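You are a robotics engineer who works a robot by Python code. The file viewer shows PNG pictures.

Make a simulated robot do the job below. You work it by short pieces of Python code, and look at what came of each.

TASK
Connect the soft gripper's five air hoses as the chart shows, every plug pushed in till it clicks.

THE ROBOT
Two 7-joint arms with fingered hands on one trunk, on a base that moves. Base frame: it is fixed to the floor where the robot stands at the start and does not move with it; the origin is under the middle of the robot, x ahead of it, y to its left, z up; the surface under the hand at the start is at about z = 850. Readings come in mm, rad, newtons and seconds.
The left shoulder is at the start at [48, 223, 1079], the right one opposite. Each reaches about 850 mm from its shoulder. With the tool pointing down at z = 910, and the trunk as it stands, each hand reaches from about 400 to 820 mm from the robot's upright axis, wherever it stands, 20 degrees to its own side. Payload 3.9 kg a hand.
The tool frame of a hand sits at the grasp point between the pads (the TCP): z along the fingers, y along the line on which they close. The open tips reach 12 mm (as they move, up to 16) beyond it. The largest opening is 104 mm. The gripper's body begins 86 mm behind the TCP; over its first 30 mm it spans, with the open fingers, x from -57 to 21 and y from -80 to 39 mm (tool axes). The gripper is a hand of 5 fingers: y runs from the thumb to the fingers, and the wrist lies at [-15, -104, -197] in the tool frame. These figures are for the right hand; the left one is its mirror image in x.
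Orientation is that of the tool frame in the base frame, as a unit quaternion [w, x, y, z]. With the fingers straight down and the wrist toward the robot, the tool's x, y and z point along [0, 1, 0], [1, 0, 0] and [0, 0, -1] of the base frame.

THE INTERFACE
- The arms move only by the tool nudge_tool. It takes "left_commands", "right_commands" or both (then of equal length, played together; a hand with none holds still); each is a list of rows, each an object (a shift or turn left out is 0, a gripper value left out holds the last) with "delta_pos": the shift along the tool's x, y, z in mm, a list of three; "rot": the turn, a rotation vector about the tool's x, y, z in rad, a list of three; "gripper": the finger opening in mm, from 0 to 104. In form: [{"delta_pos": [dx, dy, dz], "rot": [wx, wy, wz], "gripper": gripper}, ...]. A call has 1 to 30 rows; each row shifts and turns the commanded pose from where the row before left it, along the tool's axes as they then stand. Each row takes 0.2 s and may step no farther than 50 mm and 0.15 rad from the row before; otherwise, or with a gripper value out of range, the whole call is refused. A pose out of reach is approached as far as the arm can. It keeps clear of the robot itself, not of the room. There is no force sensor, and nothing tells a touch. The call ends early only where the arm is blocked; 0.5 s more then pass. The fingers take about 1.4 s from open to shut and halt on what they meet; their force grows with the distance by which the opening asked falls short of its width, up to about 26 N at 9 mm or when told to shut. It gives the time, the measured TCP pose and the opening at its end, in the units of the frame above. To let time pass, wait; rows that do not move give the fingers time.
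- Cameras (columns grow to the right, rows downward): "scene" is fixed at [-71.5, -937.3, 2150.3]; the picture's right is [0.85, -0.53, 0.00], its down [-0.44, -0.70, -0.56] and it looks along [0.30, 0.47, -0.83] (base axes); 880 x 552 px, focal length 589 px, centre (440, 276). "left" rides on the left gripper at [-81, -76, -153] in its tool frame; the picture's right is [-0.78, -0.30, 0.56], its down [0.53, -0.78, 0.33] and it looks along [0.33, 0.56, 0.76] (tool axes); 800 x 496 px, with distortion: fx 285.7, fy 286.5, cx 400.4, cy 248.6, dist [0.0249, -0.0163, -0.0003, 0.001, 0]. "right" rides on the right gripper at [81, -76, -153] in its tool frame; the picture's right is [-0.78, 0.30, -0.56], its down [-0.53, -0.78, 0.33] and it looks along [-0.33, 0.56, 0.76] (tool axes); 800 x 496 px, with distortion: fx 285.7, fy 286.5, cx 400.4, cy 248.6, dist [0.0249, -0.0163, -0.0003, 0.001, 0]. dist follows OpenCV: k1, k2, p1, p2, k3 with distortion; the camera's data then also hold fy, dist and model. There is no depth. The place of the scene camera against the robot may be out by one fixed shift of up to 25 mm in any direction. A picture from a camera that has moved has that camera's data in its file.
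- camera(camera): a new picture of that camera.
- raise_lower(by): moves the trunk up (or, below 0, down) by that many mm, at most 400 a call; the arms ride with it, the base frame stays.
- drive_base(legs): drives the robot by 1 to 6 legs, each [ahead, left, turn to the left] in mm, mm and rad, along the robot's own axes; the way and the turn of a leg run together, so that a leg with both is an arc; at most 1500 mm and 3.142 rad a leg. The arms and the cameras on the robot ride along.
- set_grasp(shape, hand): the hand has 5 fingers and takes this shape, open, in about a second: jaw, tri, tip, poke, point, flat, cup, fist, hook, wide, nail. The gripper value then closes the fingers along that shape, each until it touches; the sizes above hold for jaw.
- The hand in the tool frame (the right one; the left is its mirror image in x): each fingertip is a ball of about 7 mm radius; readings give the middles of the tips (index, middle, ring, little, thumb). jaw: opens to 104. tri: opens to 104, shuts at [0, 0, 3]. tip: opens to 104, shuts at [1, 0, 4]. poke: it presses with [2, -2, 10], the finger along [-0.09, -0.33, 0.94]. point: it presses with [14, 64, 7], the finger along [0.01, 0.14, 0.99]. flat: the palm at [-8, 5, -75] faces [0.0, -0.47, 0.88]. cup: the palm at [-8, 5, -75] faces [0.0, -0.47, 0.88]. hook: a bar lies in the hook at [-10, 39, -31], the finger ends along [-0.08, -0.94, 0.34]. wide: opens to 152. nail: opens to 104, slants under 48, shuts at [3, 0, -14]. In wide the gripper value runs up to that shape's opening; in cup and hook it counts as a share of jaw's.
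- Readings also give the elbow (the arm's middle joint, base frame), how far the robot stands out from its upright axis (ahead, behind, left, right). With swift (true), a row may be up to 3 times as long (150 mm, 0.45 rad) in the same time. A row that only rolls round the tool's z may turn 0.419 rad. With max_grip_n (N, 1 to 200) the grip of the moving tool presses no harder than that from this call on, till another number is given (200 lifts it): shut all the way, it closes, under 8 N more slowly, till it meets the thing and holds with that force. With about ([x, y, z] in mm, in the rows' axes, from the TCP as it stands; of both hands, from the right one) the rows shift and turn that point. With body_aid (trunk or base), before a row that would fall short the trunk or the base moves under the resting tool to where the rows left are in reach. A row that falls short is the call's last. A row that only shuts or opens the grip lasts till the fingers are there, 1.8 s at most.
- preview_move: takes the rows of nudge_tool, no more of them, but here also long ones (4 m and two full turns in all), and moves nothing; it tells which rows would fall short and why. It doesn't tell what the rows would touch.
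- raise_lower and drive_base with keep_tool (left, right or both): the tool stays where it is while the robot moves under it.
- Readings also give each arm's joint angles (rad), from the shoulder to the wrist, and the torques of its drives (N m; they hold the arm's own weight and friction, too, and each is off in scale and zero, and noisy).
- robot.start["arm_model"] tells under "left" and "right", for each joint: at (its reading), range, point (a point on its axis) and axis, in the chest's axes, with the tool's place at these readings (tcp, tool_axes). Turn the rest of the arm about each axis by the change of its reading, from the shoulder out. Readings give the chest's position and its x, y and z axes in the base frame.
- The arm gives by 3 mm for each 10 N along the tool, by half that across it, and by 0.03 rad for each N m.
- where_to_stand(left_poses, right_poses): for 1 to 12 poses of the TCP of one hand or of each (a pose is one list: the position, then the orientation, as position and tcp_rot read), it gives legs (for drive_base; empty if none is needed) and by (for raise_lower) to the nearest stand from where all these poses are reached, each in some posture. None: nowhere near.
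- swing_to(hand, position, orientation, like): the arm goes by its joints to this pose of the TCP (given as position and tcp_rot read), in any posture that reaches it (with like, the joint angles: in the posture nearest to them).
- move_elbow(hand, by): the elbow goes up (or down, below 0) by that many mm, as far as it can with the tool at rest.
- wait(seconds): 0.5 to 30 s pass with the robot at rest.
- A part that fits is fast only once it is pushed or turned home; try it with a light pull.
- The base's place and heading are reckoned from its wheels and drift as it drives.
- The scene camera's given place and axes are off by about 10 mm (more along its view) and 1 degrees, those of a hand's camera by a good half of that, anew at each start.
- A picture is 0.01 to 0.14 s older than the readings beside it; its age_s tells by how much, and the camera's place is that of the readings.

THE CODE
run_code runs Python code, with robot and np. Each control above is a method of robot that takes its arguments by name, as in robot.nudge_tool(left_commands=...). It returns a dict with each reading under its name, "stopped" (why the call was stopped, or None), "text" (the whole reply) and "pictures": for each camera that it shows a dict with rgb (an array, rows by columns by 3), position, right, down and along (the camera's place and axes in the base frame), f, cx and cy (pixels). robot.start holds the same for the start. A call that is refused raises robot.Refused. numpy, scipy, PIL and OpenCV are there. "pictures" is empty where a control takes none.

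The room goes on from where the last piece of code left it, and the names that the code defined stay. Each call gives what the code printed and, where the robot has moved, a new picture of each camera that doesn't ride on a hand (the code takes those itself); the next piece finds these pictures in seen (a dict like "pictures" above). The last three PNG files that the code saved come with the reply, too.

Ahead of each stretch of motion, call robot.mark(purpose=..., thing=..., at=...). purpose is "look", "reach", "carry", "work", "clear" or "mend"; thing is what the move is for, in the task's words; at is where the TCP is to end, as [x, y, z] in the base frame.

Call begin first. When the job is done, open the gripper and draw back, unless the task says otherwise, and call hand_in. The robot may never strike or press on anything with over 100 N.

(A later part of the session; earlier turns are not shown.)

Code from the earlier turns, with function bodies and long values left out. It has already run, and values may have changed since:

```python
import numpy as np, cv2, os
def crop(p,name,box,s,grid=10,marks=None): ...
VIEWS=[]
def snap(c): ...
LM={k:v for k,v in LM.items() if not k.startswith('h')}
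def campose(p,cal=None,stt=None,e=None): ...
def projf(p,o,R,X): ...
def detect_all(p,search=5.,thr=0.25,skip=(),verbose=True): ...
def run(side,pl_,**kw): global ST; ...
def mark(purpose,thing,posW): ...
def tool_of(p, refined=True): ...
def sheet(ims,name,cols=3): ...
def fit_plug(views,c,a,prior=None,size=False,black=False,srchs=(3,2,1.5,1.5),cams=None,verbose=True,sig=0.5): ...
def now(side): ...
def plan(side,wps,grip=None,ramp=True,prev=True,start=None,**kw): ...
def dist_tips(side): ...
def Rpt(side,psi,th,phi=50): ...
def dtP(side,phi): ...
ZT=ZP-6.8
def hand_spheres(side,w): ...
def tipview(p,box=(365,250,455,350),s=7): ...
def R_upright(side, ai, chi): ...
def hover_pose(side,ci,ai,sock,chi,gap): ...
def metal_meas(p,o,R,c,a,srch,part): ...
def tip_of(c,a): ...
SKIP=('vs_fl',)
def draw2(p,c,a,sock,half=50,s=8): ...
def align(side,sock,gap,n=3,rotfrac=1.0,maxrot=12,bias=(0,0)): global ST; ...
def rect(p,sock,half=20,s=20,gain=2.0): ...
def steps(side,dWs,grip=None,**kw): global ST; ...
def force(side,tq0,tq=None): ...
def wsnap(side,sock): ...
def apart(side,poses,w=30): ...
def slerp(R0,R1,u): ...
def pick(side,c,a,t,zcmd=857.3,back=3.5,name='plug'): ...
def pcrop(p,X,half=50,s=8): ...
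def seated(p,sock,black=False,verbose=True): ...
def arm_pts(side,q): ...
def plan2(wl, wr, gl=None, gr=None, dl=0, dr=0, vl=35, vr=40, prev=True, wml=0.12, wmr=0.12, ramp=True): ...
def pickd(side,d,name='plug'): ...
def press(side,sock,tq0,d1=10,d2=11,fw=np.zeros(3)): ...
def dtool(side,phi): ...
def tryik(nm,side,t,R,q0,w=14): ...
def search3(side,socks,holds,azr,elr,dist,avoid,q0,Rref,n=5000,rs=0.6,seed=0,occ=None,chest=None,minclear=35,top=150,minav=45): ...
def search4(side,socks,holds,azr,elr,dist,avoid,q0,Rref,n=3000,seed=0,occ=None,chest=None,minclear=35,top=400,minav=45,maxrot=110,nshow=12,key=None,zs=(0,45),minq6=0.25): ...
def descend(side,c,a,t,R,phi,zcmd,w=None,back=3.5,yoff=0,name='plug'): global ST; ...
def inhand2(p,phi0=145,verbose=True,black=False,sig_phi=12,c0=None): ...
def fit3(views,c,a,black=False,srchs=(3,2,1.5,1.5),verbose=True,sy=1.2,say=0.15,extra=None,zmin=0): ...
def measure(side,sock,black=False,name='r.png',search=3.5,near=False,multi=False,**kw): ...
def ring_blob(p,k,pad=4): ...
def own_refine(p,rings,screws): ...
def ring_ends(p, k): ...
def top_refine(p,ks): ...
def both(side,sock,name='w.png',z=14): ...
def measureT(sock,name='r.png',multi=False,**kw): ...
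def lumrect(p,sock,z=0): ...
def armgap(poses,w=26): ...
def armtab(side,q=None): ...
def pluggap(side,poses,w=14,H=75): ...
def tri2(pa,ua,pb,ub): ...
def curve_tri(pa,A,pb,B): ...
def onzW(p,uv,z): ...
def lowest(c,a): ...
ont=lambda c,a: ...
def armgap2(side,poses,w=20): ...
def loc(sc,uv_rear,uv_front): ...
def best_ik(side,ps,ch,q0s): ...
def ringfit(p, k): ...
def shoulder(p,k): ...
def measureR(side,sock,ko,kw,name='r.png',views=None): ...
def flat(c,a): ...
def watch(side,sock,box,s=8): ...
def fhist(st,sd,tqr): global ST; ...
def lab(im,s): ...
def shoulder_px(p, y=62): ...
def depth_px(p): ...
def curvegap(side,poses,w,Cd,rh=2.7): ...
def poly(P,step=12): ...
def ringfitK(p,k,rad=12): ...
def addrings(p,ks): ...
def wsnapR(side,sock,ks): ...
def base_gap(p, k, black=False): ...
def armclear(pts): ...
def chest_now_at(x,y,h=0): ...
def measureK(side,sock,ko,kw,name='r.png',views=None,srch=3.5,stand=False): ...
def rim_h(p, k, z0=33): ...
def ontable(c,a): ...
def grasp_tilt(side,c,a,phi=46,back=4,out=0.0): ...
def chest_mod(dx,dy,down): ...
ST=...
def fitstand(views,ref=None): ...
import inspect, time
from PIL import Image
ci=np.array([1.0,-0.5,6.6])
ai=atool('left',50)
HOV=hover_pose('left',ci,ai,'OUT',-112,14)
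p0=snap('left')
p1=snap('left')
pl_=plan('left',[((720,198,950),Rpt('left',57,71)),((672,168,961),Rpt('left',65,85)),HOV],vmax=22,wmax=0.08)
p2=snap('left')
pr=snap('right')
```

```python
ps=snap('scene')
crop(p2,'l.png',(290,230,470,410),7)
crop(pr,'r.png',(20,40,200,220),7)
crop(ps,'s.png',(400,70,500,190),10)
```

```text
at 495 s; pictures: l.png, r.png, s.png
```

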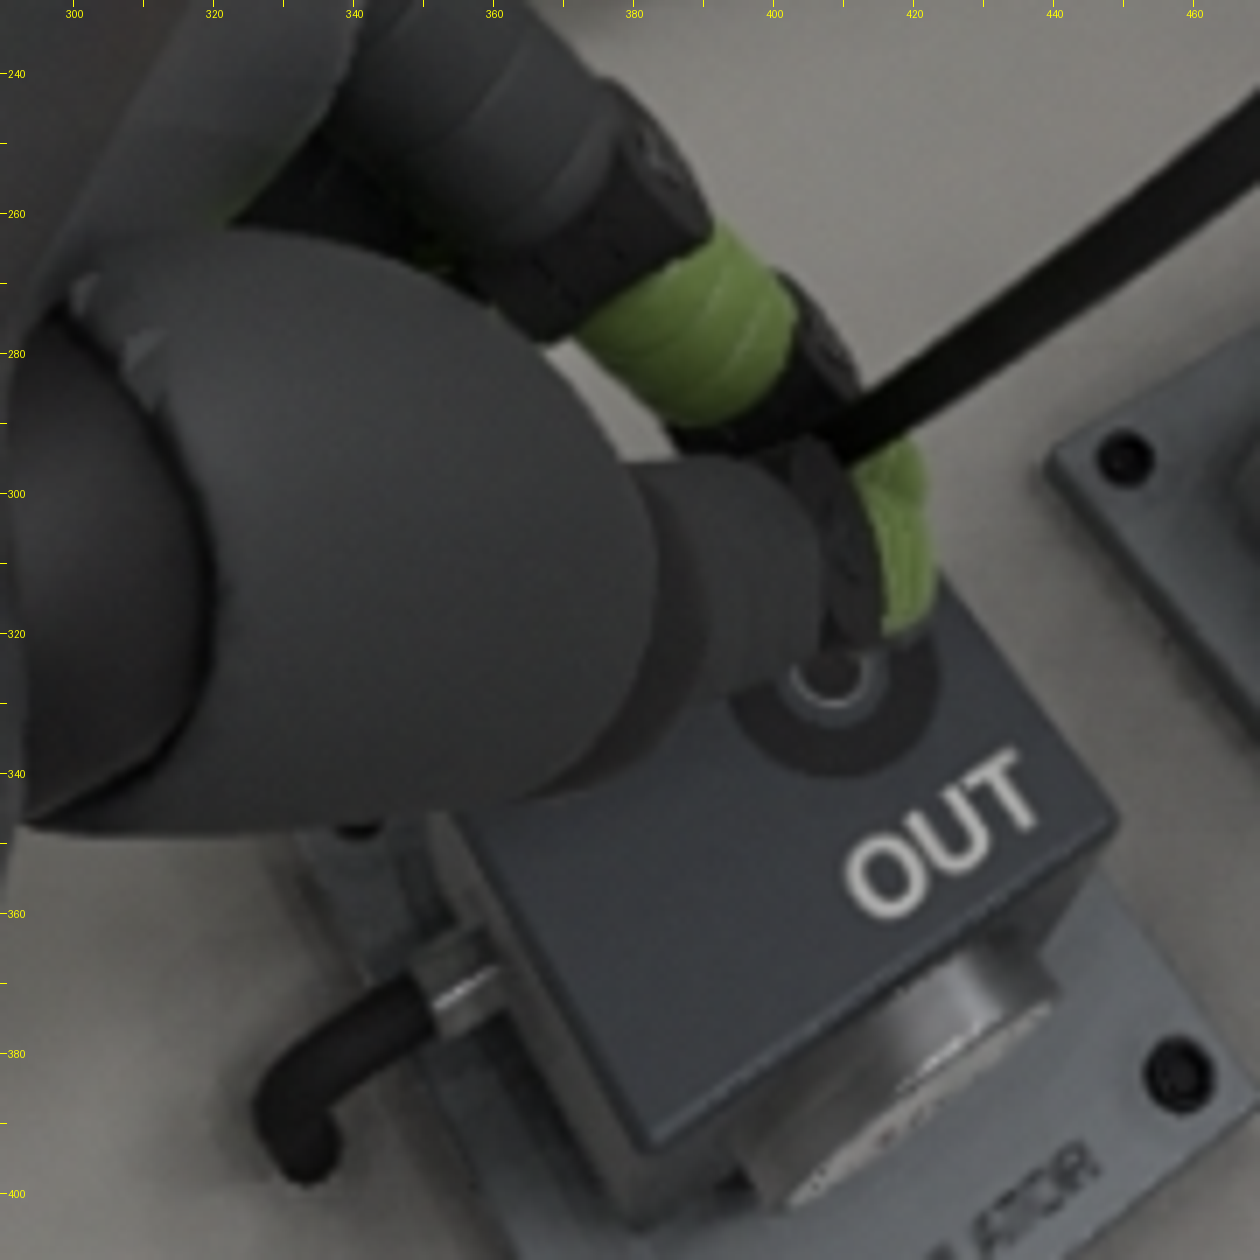

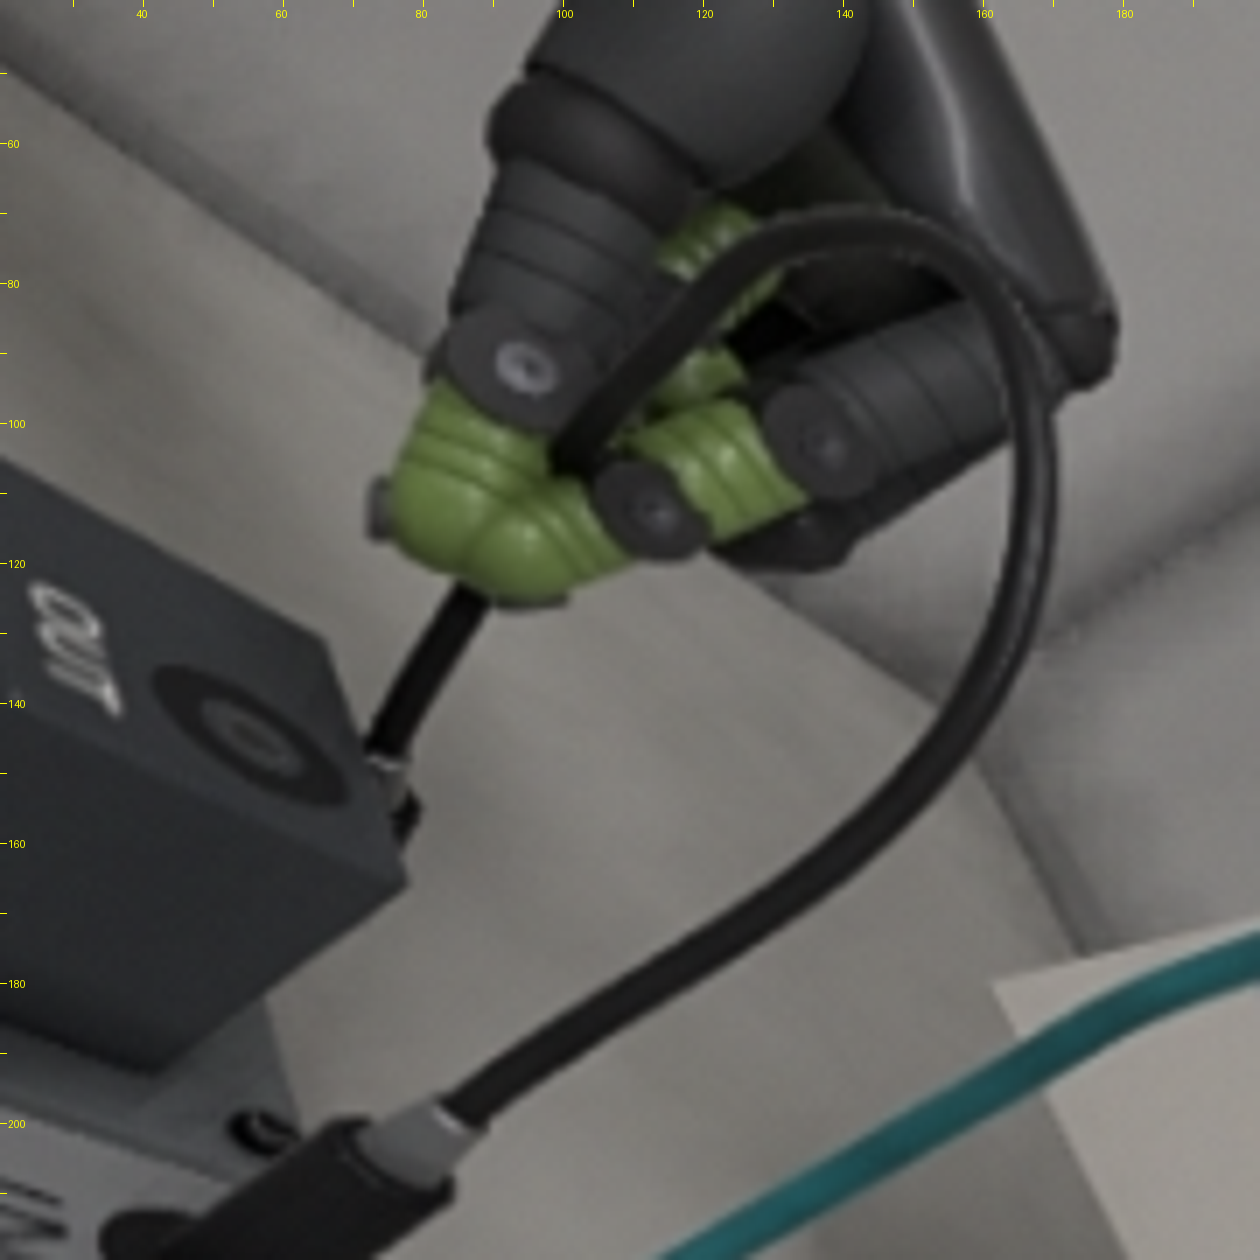

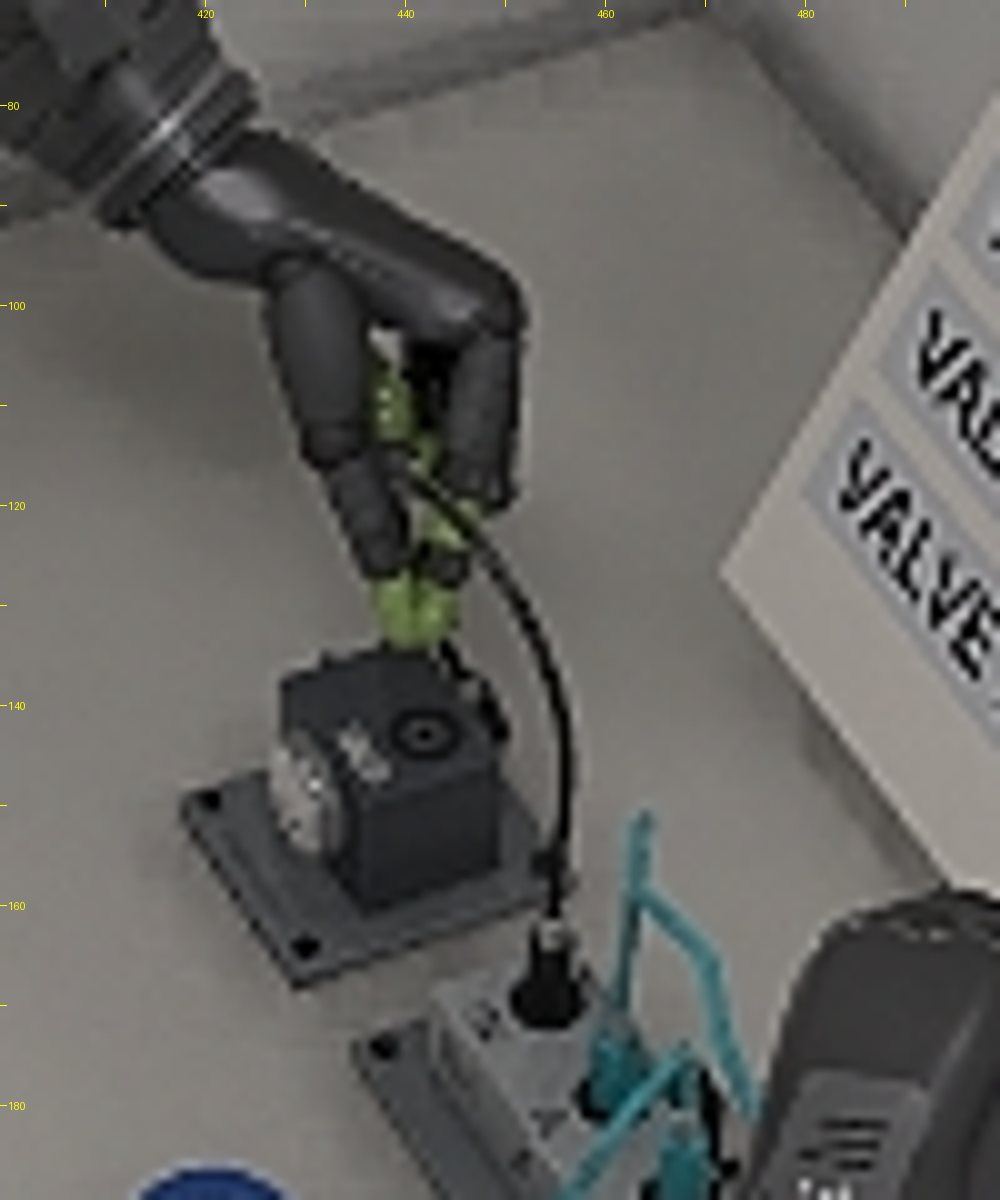

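```python
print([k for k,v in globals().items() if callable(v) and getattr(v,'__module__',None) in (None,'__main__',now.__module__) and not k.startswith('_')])
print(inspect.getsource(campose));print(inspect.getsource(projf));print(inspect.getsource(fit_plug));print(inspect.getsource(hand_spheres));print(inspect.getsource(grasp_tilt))
print({k:np.round(v,1) for k,v in LM.items()})
print(np.array(ST['left_fingertips']))
```

```text
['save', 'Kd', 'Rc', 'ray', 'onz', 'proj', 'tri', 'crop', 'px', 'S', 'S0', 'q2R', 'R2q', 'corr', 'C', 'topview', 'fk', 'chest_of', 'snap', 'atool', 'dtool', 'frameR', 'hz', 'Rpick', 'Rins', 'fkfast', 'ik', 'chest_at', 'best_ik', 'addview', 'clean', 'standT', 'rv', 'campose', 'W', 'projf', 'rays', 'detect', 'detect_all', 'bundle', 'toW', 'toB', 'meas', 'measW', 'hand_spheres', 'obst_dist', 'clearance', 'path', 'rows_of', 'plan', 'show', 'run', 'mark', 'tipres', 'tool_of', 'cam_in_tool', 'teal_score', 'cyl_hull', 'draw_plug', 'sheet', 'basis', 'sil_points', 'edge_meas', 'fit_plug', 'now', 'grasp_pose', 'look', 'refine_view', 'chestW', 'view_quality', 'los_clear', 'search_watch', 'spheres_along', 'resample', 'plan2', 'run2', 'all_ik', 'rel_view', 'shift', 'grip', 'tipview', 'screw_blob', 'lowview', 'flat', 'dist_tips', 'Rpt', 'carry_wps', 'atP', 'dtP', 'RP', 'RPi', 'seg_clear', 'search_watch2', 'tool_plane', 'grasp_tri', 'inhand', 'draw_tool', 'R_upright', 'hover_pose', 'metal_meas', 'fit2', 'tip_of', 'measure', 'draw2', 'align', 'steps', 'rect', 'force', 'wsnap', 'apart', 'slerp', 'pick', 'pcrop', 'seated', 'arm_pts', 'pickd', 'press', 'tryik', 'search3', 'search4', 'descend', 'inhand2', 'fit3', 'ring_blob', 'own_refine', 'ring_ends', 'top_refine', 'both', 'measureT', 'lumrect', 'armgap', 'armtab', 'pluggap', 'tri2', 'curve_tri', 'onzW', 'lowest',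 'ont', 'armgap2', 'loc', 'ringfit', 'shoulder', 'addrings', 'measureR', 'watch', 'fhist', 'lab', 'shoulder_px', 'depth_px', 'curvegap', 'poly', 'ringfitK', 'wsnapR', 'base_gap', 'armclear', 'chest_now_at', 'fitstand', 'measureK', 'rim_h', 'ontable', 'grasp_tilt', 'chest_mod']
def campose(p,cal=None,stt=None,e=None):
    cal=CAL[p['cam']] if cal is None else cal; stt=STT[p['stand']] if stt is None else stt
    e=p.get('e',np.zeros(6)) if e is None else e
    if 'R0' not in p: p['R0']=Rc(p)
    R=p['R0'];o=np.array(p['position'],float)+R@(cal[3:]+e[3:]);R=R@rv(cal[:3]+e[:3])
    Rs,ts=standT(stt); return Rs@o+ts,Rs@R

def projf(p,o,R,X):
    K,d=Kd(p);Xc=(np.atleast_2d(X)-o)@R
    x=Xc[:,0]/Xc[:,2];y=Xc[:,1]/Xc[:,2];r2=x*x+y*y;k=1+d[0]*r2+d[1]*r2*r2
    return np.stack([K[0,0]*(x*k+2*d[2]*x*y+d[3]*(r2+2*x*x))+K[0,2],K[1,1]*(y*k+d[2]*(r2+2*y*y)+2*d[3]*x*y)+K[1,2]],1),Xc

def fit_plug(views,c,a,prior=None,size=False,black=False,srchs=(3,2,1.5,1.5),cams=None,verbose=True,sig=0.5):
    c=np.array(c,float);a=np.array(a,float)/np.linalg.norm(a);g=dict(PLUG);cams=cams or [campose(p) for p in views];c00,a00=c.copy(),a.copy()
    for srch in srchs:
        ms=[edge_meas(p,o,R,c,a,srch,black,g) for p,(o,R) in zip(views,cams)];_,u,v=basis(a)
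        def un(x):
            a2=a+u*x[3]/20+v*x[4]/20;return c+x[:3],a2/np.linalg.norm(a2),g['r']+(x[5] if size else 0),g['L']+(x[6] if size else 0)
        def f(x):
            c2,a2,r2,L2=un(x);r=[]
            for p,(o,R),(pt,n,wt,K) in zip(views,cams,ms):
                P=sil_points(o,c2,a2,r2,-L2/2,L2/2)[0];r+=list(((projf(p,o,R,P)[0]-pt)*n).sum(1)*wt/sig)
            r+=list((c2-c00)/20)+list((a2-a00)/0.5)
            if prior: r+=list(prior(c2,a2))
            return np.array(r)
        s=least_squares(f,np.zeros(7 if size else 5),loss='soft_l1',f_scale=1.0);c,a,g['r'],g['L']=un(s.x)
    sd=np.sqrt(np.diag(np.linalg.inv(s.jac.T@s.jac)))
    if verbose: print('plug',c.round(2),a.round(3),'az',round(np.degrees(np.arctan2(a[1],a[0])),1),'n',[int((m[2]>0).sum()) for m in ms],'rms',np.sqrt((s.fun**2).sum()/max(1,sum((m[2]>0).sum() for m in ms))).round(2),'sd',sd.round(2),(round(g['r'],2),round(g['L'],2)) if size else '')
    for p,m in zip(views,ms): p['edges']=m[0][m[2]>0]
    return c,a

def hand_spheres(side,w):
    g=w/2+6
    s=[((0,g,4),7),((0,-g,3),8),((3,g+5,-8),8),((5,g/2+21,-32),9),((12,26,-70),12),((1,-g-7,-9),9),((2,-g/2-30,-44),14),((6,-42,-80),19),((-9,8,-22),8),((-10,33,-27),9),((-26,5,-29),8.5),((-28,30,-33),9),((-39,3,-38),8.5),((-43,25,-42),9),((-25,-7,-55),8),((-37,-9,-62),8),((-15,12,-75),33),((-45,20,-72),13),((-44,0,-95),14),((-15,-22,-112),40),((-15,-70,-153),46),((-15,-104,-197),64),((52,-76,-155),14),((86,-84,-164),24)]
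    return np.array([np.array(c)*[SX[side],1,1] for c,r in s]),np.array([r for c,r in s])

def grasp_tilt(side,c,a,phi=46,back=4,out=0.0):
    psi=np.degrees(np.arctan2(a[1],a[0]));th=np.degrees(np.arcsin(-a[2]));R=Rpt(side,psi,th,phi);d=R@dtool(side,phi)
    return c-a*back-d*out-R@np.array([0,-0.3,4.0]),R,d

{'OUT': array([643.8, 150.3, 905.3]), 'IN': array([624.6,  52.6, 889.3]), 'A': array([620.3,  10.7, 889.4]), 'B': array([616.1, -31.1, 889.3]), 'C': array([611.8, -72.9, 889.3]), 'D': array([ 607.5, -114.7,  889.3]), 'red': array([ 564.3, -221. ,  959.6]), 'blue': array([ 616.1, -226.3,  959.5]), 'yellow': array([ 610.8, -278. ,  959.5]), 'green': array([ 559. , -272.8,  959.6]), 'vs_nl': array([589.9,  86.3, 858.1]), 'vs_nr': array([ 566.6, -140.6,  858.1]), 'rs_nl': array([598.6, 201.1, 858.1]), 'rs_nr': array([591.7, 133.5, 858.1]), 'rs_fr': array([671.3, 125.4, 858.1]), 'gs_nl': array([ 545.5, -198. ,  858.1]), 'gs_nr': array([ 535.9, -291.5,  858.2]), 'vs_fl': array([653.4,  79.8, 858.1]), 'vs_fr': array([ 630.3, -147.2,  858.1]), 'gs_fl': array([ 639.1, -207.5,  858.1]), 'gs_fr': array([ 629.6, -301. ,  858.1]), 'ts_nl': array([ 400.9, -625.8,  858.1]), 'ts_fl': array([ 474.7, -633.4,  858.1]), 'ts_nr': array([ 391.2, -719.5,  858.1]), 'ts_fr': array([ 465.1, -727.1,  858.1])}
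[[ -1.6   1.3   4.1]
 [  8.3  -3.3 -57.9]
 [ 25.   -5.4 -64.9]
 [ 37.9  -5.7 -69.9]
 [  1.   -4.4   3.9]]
at 495 s; pictures: none, as the robot has not moved
```

```python
print(projf(ps,*campose(ps),np.array([LM['OUT'],LM['IN'],LM['rs_nl'],LM['rs_nr'],LM['rs_fr']]))[0])
```

```text
[[442.216 143.04 ]
 [454.416 169.774]
 [420.643 149.778]
 [430.288 164.354]
 [453.918 156.139]]
at 495 s; pictures: none, as the robot has not moved
```

```python
print(tri2(pr,(74.5,148.5),ps,(446.3,138.2)))
print(tri2(pr,(86,123),ps,(443.6,133.8)))
print(tri2(pr,(77.5,156),ps,(448.5,141)))
# hose arch from left and right cams
Bl=[(412,291),(440,269),(470,246),(500,222),(520,206),(540,190),(552,183),(559,184),(556,194),(545,212),(535,230),(525,250),(514,268)]
curve_tri(pr,[(101,104),(110,92),(120,80),(130,73),(143,71.5),(155,76),(164,88),(167,105),(166,125),(158,143),(143,159),(120,177),(100,190),(86,199)],p2,Bl)
t,R=now('left');print(t,R.round(2))
```

```text
(array([665.707, 162.663, 904.013]), np.float64(0.7429426588801277))
(array([645.245, 149.475, 941.963]), np.float64(3.40886477436573))
(array([664.203, 148.843, 904.756]), np.float64(1.6034412928814126))
(101, 104) [642. 156. 966.] 1.9 [412. 291.]
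(110, 92) [638. 157. 980.] 0.1 [418. 286.]
(120, 80) [ 612.  120. 1007.] 0.0 [521. 257.]
(130, 73) [ 612.  121. 1017.] 0.1 [528. 244.]
(143, 71.5) [ 614.  117. 1027.] 0.1 [539. 222.]
(155, 76) [ 617.  108. 1033.] 0.0 [552. 201.]
(164, 88) [ 624.  102. 1031.] 0.0 [544. 188.]
(167, 105) [ 625.   85. 1025.] 0.0 [555. 183.]
(166, 125) [ 632.   75. 1012.] 0.0 [543. 189.]
(158, 143) [638.  71. 995.] 0.1 [525. 202.]
(143, 159) [645.  74. 972.] 0.1 [500. 222.]
(120, 177) [655.  84. 939.] 0.1 [467. 248.]
(100, 190) [664.  97. 909.] 0.1 [440. 269.]
(86, 199) [624.  51. 925.] 0.1 [517. 263.]
[646.868 154.233 950.089] [[ 0.29  0.93 -0.24]
 [ 0.71 -0.38 -0.6 ]
 [-0.64  0.   -0.77]]
at 495 s; pictures: none, as the robot has not moved
```

```python
L=[q for q in VIEWS if q['cam']=='left' and q['id']>330]
for q in L:
    T=np.array(q['state']['left_fingertips']);D=np.linalg.norm(T[0]-T[4]);print(q['id'],round(q['state']['t'],1),q['stand'],tool_of(q)[0].round(),round(D,1),T[0],T[4])
```

```text
331 421.1 1 [ 522.  -77. 1121.] 40.5 [-1.2 19.8  4.2] [  0.  -20.7   2.9]
333 424.8 1 [388.  72. 877.] 43.1 [ 0.4 20.6  3.9] [ -0.1 -22.5   2.7]
335 426.1 1 [388.  71. 859.] 39.1 [-0.5 18.3  3.4] [  0.1 -20.8   2.8]
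336 428.8 1 [387.  72. 886.] 24.7 [ 0.2 12.   4.5] [  0.6 -12.7   3.8]
337 434.5 1 [619.  12. 932.] 24.8 [-1.5 13.   4.7] [ -0.3 -11.7   2.7]
340 435.5 1 [618.  13. 922.] 24.8 [-1.5 13.   4.7] [ -0.3 -11.7   2.7]
342 436.6 1 [619.  14. 916.] 23.3 [-1.5 13.   4.7] [ -0.8 -10.2   3. ]
349 442.9 1 [599.  36. 939.] 40.7 [ 0.6 20.5  3.9] [  0.1 -20.2   3.5]
352 452.9 2 [ 770.  286. 1125.] 40.7 [ 0.6 20.5  3.9] [  0.1 -20.2   3.5]
355 456.6 2 [512. 331. 879.] 41.0 [ 0.4 20.8  3.9] [  0.1 -20.2   3.5]
357 458.1 2 [510. 332. 859.] 37.3 [-0.9 17.4  3.7] [  0.6 -19.9   2.9]
359 460.8 2 [511. 333. 885.] 23.5 [-0.7 12.   4.3] [ -0.2 -11.5   3.1]
361 464.0 2 [574. 300. 955.] 23.4 [-0.1 12.6  4.9] [ -1.1 -10.7   2.9]
362 468.1 2 [627.  49. 930.] 23.5 [-0.9 12.7  4.6] [ -1.1 -10.7   2.9]
364 469.4 2 [619.  56. 927.] 23.8 [-0.4 12.7  4.3] [ -0.2 -11.1   3.3]
366 470.3 2 [621.  53. 925.] 23.8 [-0.4 12.7  4.3] [ -0.2 -11.1   3.3]
368 471.5 2 [620.  53. 918.] 22.8 [ 0.3 11.6  5.2] [ -0.2 -11.1   3.3]
372 473.3 2 [620.  54. 905.] 21.2 [-1.6 12.4  5.3] [-2.4 -8.6  2.3]
376 477.1 2 [591.  63. 941.] 39.8 [-0.4 20.4  3.9] [  0.2 -19.4   2.7]
379 483.5 3 [778. 245. 985.] 43.2 [-0.3 21.6  4. ] [  0.7 -21.6   3. ]
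380 485.1 3 [820. 217. 887.] 40.8 [ 0.2 19.5  3.3] [ -0.4 -21.3   2.7]
382 486.4 3 [816. 213. 867.] 38.9 [-0.2 19.1  3.8] [ -0.5 -19.8   3.5]
384 488.9 3 [819. 213. 868.] 23.6 [-0.9  8.6  3.9] [  0.6 -14.9   3.3]
386 488.9 3 [819. 213. 868.] 23.6 [-0.9  8.6  3.9] [  0.6 -14.9   3.3]
389 488.9 3 [819. 213. 868.] 23.6 [-0.9  8.6  3.9] [  0.6 -14.9   3.3]
390 490.6 3 [770. 214. 922.] 22.4 [-0.9  8.6  3.9] [  0.1 -13.8   3.1]
392 493.7 3 [646. 156. 950.] 6.3 [-1.6  1.3  4.1] [ 1.  -4.4  3.9]
at 495 s; pictures: none, as the robot has not moved
```

```python
ims=[]
for i in [359,361,364,384,390,336]:
    q=VIEWS[i];ims.append(tipview(q,(380,270,440,335),9))
    c_,a_=inhand2(q,50,black=(i!=336))
sheet(ims,'l.png')
```

```text
in hand c [ 4.3  0.4 11.6] a [ 0.718 -0.017  0.696] phi 44.1 along 8.9 out 2.3 score 25.6
in hand c [ 3.   1.2 10.7] a [ 0.716 -0.005  0.698] phi 44.3 along 7.3 out 2.3 score 20.7
in hand c [ 4.8  0.7 10.3] a [ 0.813 -0.02   0.581] phi 35.6 along 7.9 out 2.4 score 18.2
in hand c [ 1.8 -2.9  6.6] a [ 0.646 -0.066  0.761] phi 49.7 along 3.5 out 0.5 score 20.7
in hand c [ 0.6 -2.4  5.2] a [ 0.627 -0.002  0.779] phi 51.1 along 1.9 out 0.3 score 27.9
in hand c [ 8.2  0.6 16.7] a [0.601 0.021 0.799] phi 53.0 along 14.7 out 1.3 score 15.1
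at 495 s; pictures: l.png
```

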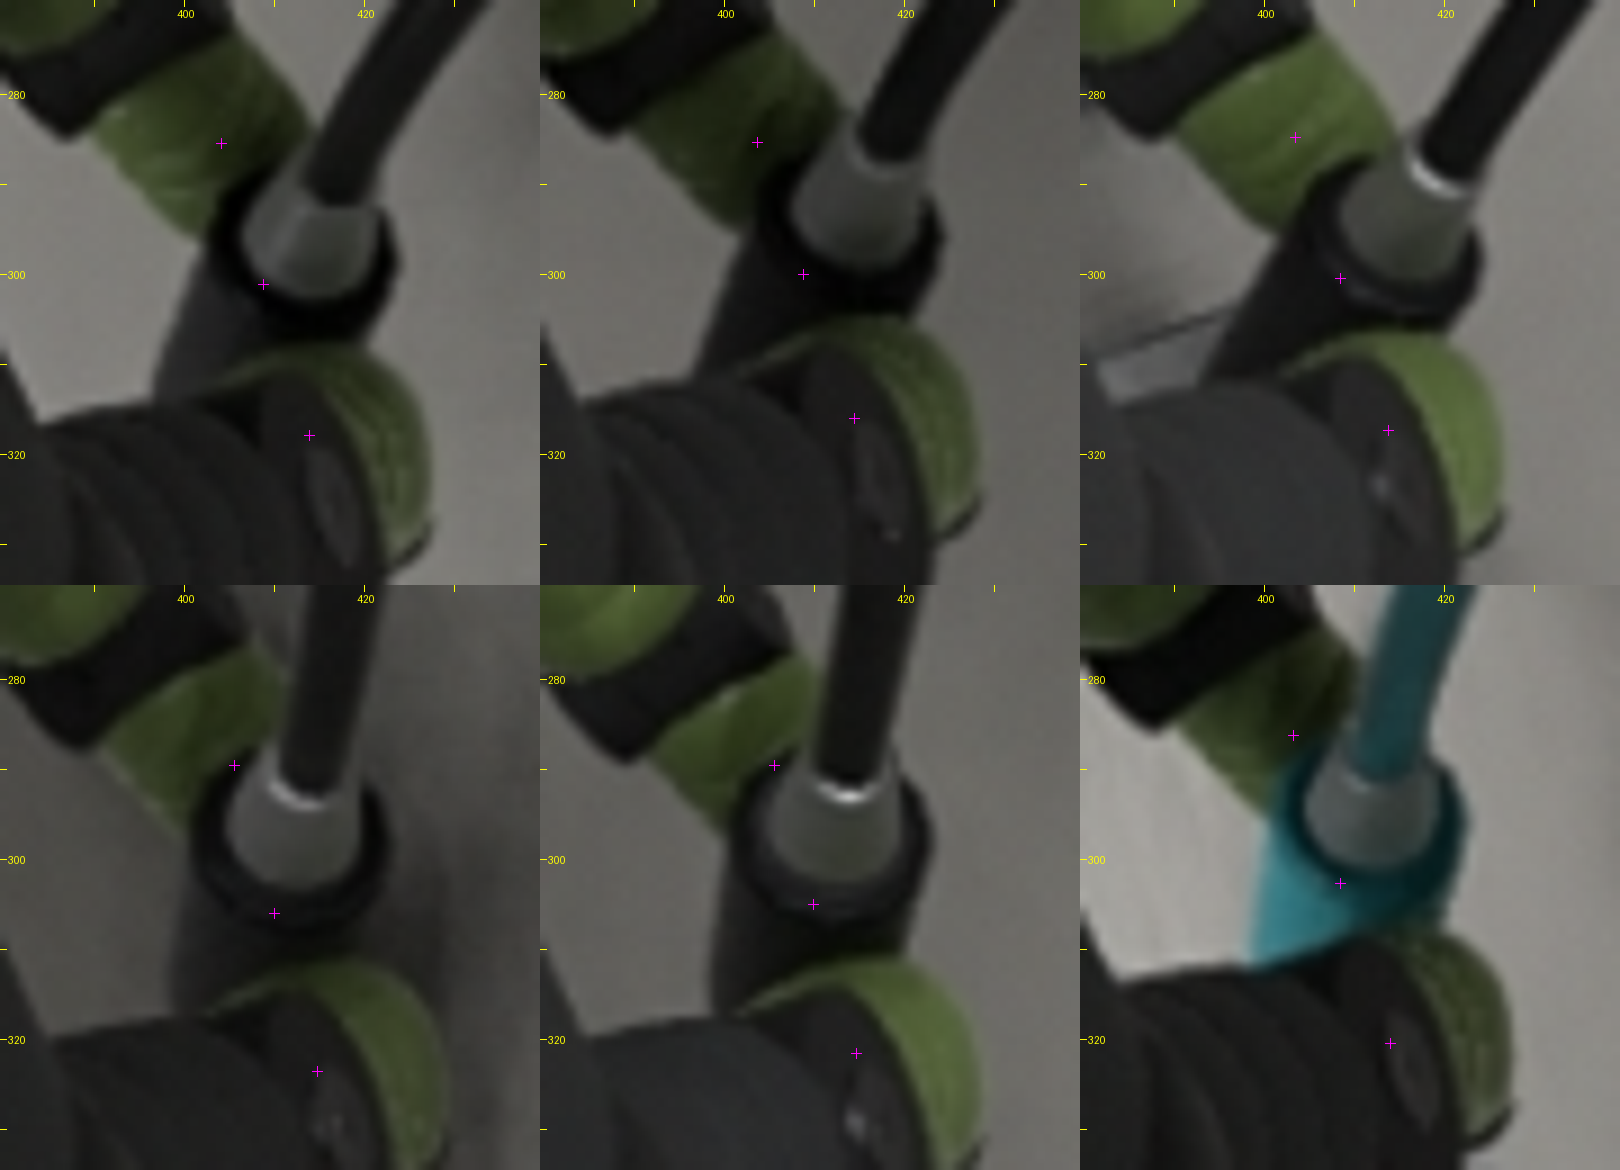

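```python
goal=np.array([697,212,946.])
mark('mend','black hose plug',goal)
pl_=plan('left',[((656,160,962),Rpt('left',67,87)),((682,194,962),Rpt('left',62,76)),(goal,Rpt('left',60,68))],vmax=14,wmax=0.07)
run('left',pl_)
p3=snap('left');pr=snap('right');ps=snap('scene');print(dist_tips('left'))
sheet([crop(p3,None,(310,220,490,400),4.5),crop(pr,None,(20,60,200,240),4.5)],'l.png')
crop(ps,'s.png',(400,70,500,190),8)
```

```text
left 8 rows; clearance {'reg': (39.8, 0, 1)}
every row is in reach
left t 497.2 posW [694.5 211.9 949. ] w 0.0 tips [-1.6, 1.3, 4.1] [1.0, -4.4, 3.9] q [ 1.28  0.98 -1.55  1.21  2.08 -0.81 -0.49] elbow [360.8, 371.0, 1213.8] stopped None
  err [-2.5 -0.1  3. ] [4. 1. 3.]
6.3
at 497 s; pictures: scene, l.png, s.png
```

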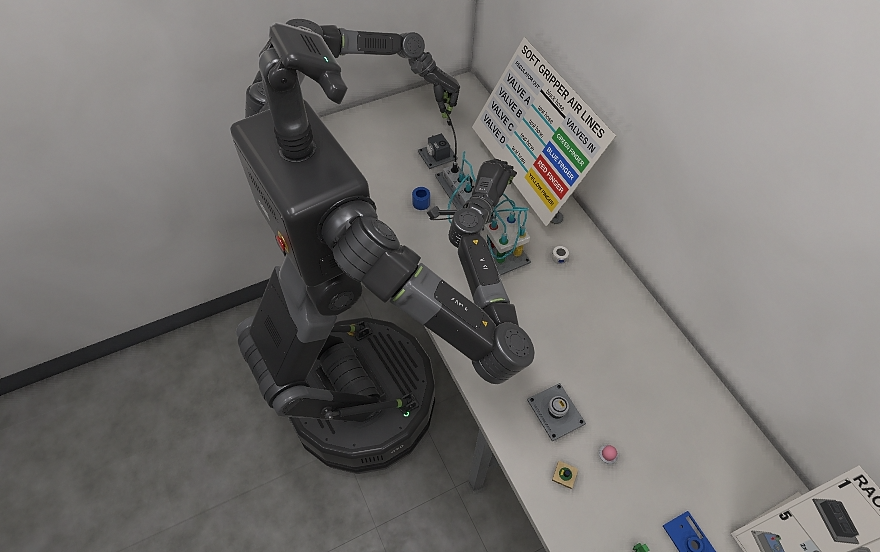

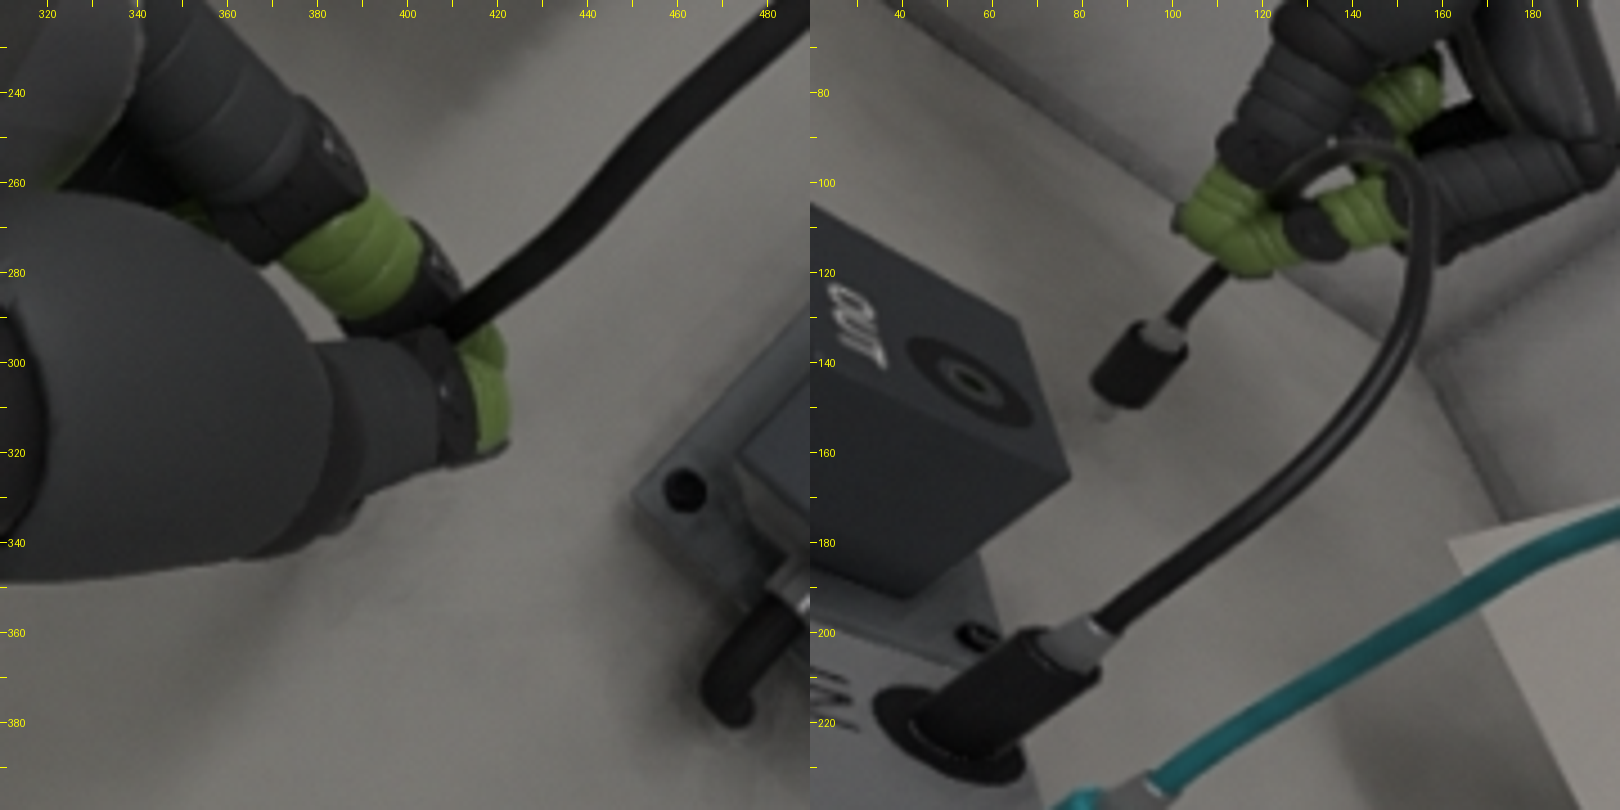

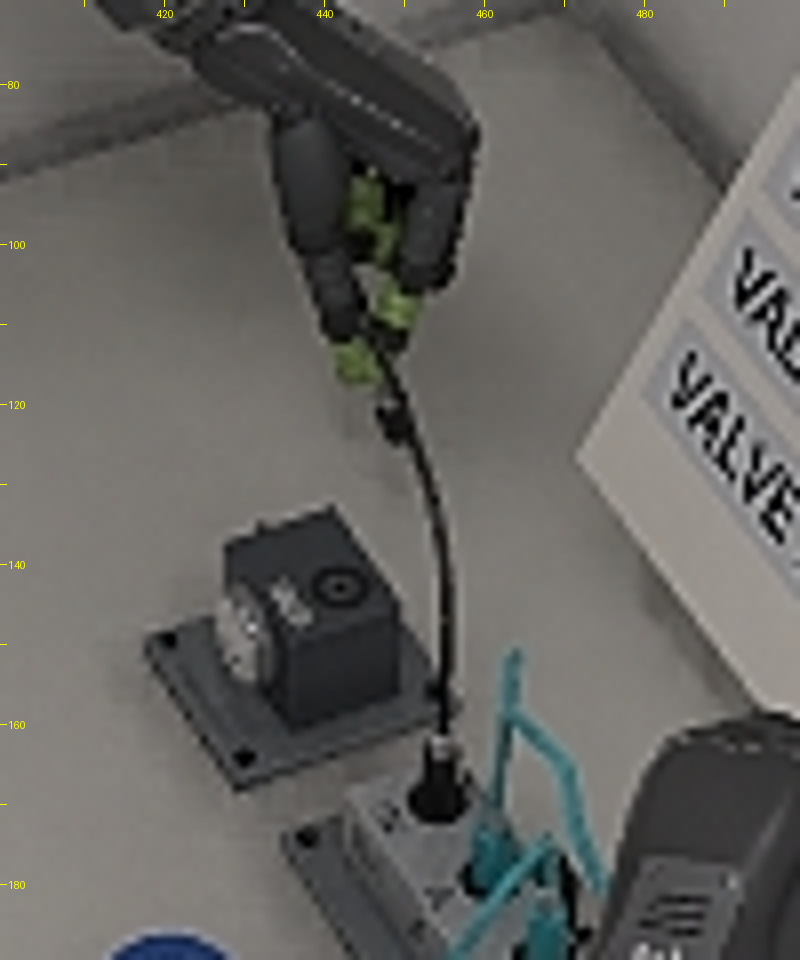

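```python
detect_all(pr,3.5,skip=SKIP);pr['e']=VIEWS[393]['e'].copy();addrings(pr,['A','B','C','D','IN'])
F,_=tri2(pr,(100.3,131.5),ps,(447.6,118.3));print(F,_)
Cc,_=tri2(pr,(92.7,140.5),ps,(448.8,122.3));print(Cc,_)
a0=(Cc-F)/np.linalg.norm(Cc-F)
c,a=fit_plug([pr,ps],Cc,a0,black=True,srchs=(2,1.5,1.5));print(tip_of(c,a),np.degrees(np.arcsin(-a[2])))
sheet([draw2(pr,c,a,c,25,14),draw2(ps,c,a,c,25,14)],'l.png')
```

```text
396 right OUT:0.18(-0.1,-1.4) vs_fr:0.25(-1.2,-0.5)
  view 396 n 7 res [0.8 0.4 0.6 0.8 0.2 0.2 1.1] e [ 2.1 -1.  -1.7] [ 0.53 -0.86  0.16]
[716.96  234.045 903.623] 1.0541721075053192
[719.598 231.709 888.207] 0.27367760772150795
plug [724.43 238.36 884.69] [ 0.375  0.29  -0.88 ] az 37.7 n [45, 35] rms 0.77 sd [1.02 1.46 0.78 0.28 0.76] 
[733.843 245.645 862.595] 61.68777113814654
at 497 s; pictures: l.png
```

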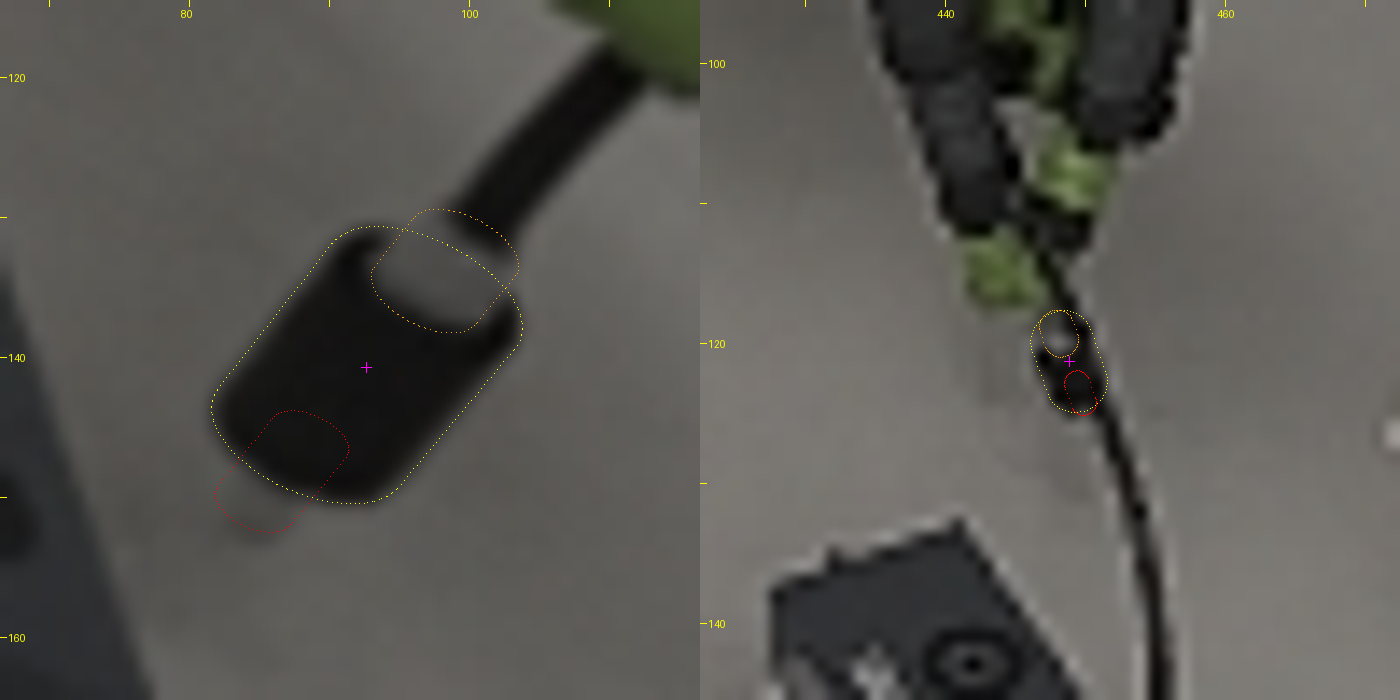

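```python
t,R=now('left')
mark('mend','black hose plug',t+[0,2,-18])
steps('left',[[0,0.5,-7],[0,0.5,-6],[0,0.5,-3],[0,0.5,-1],[0,0,0],[0,0,0]],grip=[0,0,0,12,22,28])
p3=snap('left');pr=snap('right');ps=snap('scene');print(dist_tips('left'))
sheet([crop(p3,None,(310,220,490,400),4.5),crop(pr,None,(20,60,200,240),4.5)],'l.png')
crop(ps,'s.png',(400,70,500,190),8)
```

```text
left t 499.3 posW [693.1 216.  930.5] w 26.8 tips [0.0, 20.5, 4.1] [-0.2, -21.6, 2.8] q [ 1.23  0.96 -1.53  1.18  2.1  -0.8  -0.53] elbow [361.3, 368.9, 1201.9] stopped None
  asked [  0.   2. -17.] moved [ -0.6    1.77 -18.21] turn [-2. -1. -1.] tq [14.8, 3.61, 6.24, 0.08, 0.4, 0.6, -0.02]
42.1
at 499 s; pictures: scene, l.png, s.png
```

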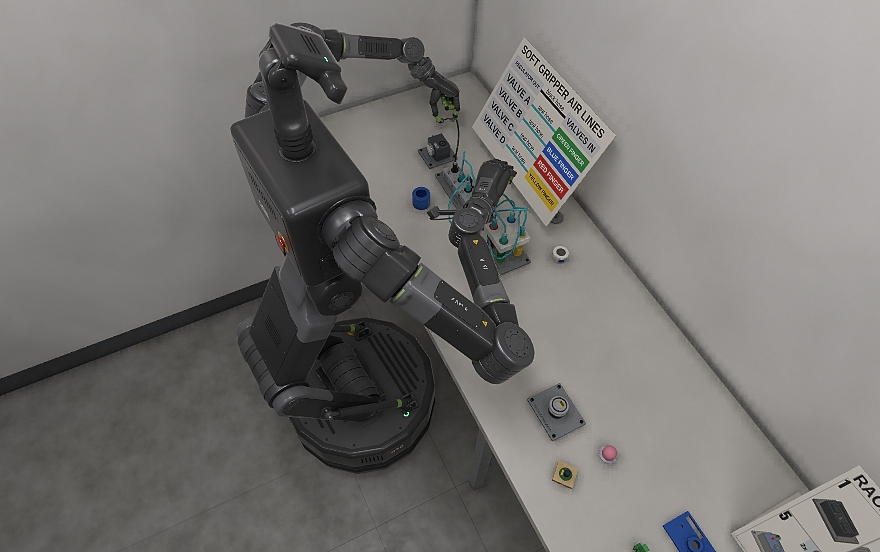

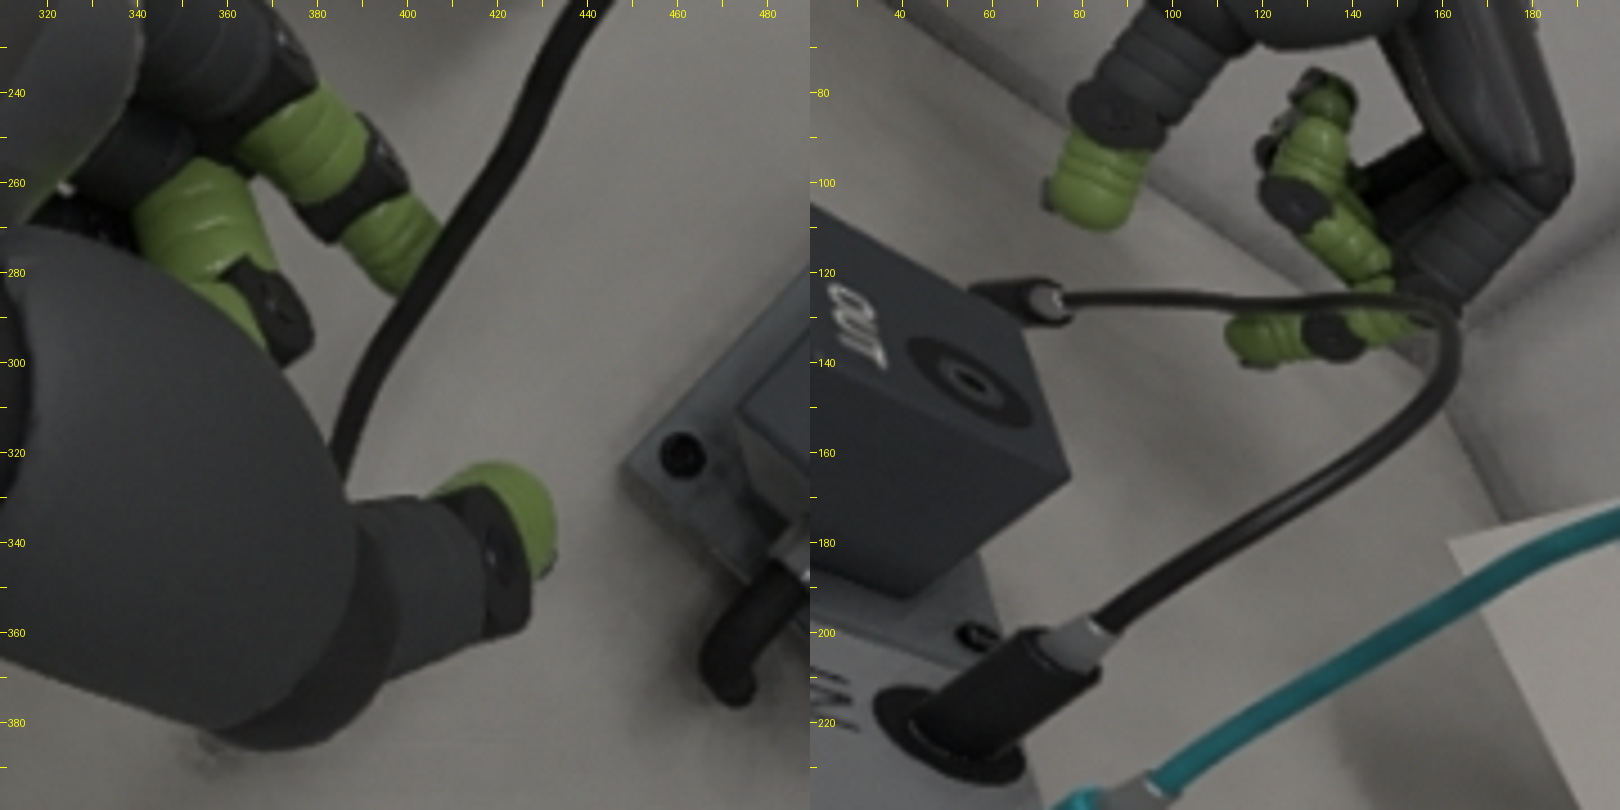

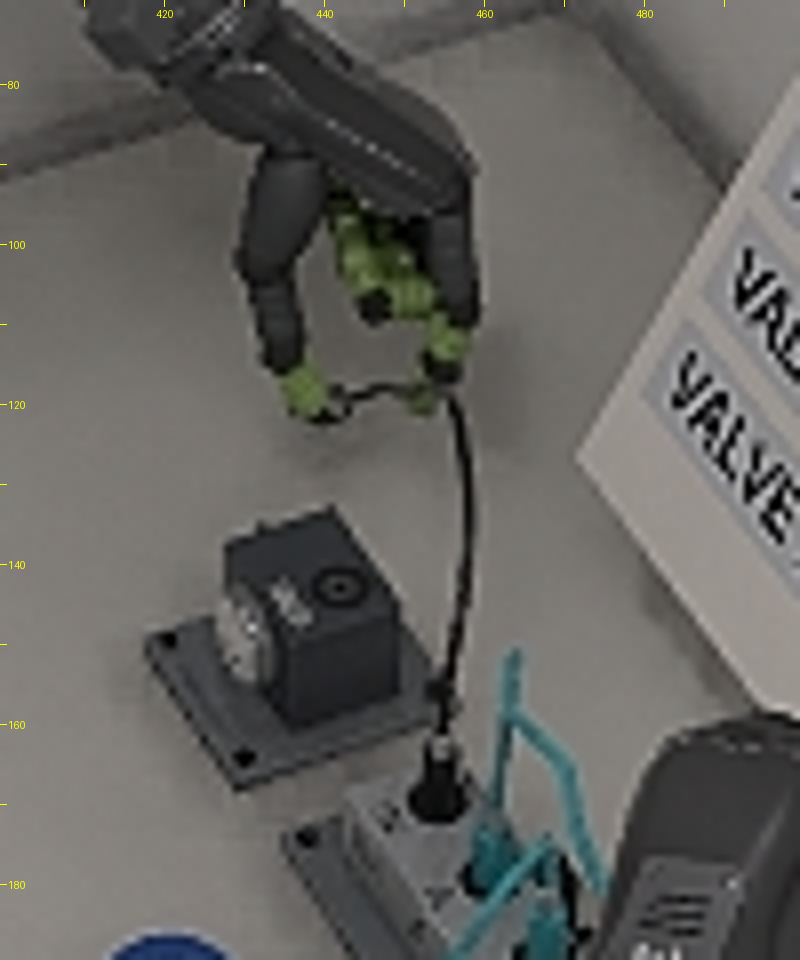

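```python
pr['e']=VIEWS[396]['e'].copy();detect_all(pr,2.5,skip=SKIP+('OUT',));addrings(pr,['A','B','C','D','IN'])
detect_all(p3,3.5,skip=SKIP);addrings(p3,['IN','A'])
print(tri2(pr,(75,126),ps,(443.2,119.6)))
print(onzW(p3,(357,386),ZT))
Image.fromarray(p3['rgb']).resize((1600,992),Image.LANCZOS).save('l.png')
A_=[(384,322),(389,305),(396,290),(410,270),(423,250),(432,232),(442,220)]
curve_tri(p3,A_,pr,[(75,126),(90,125.7),(105,126),(120,127),(135,127),(148,126.5),(157,128),(162,133),(162,140),(156,151),(145,161),(125,174),(100,190)])
t,R=now('left');print(t+np.array(ST['left_fingertips'])@R.T)
```

```text
399 right vs_fr:0.26(-0.1,0.2)
  view 399 n 6 res [0.4 0.9 1.1 0.1 0.1 0.4] e [ 3.1 -1.1 -1.3] [ 0.64 -0.5   0.07]
398 left OUT:0.11(-0.8,-1.3) vs_nl:0.09(-0.6,-1.0) rs_nl:0.05(-0.6,-1.1) rs_nr:0.05(-0.7,-1.2) gs_fl:0.35(-0.9,2.7)
  view 398 n 7 res [0.3 0.1 0.7 0.1 2.3 0.1 0.6] e [ 2.2  1.4 -1.3] [-1.77  1.09 -0.07]
(array([713.524, 258.149, 881.785]), np.float64(4.177906070170404))
[716.958 288.785 849.346]
(384, 322) [708. 234. 907.] 0.3 [ 95. 126.]
(389, 305) [708. 223. 919.] 0.2 [106. 126.]
(396, 290) [707. 213. 928.] 0.2 [114. 127.]
(410, 270) [741. 184. 866.] 0.1 [109. 184.]
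(423, 250) [699. 186. 949.] 0.0 [130. 127.]
(432, 232) [697. 177. 958.] 0.1 [138. 127.]
(442, 220) [716. 153. 926.] 0.1 [139. 165.]
[[712.391 202.059 924.805]
 [703.894 233.761 970.65 ]
 [710.105 252.509 974.637]
 [715.26  263.229 977.237]
 [676.034 223.282 926.19 ]]
at 499 s; pictures: l.png
```

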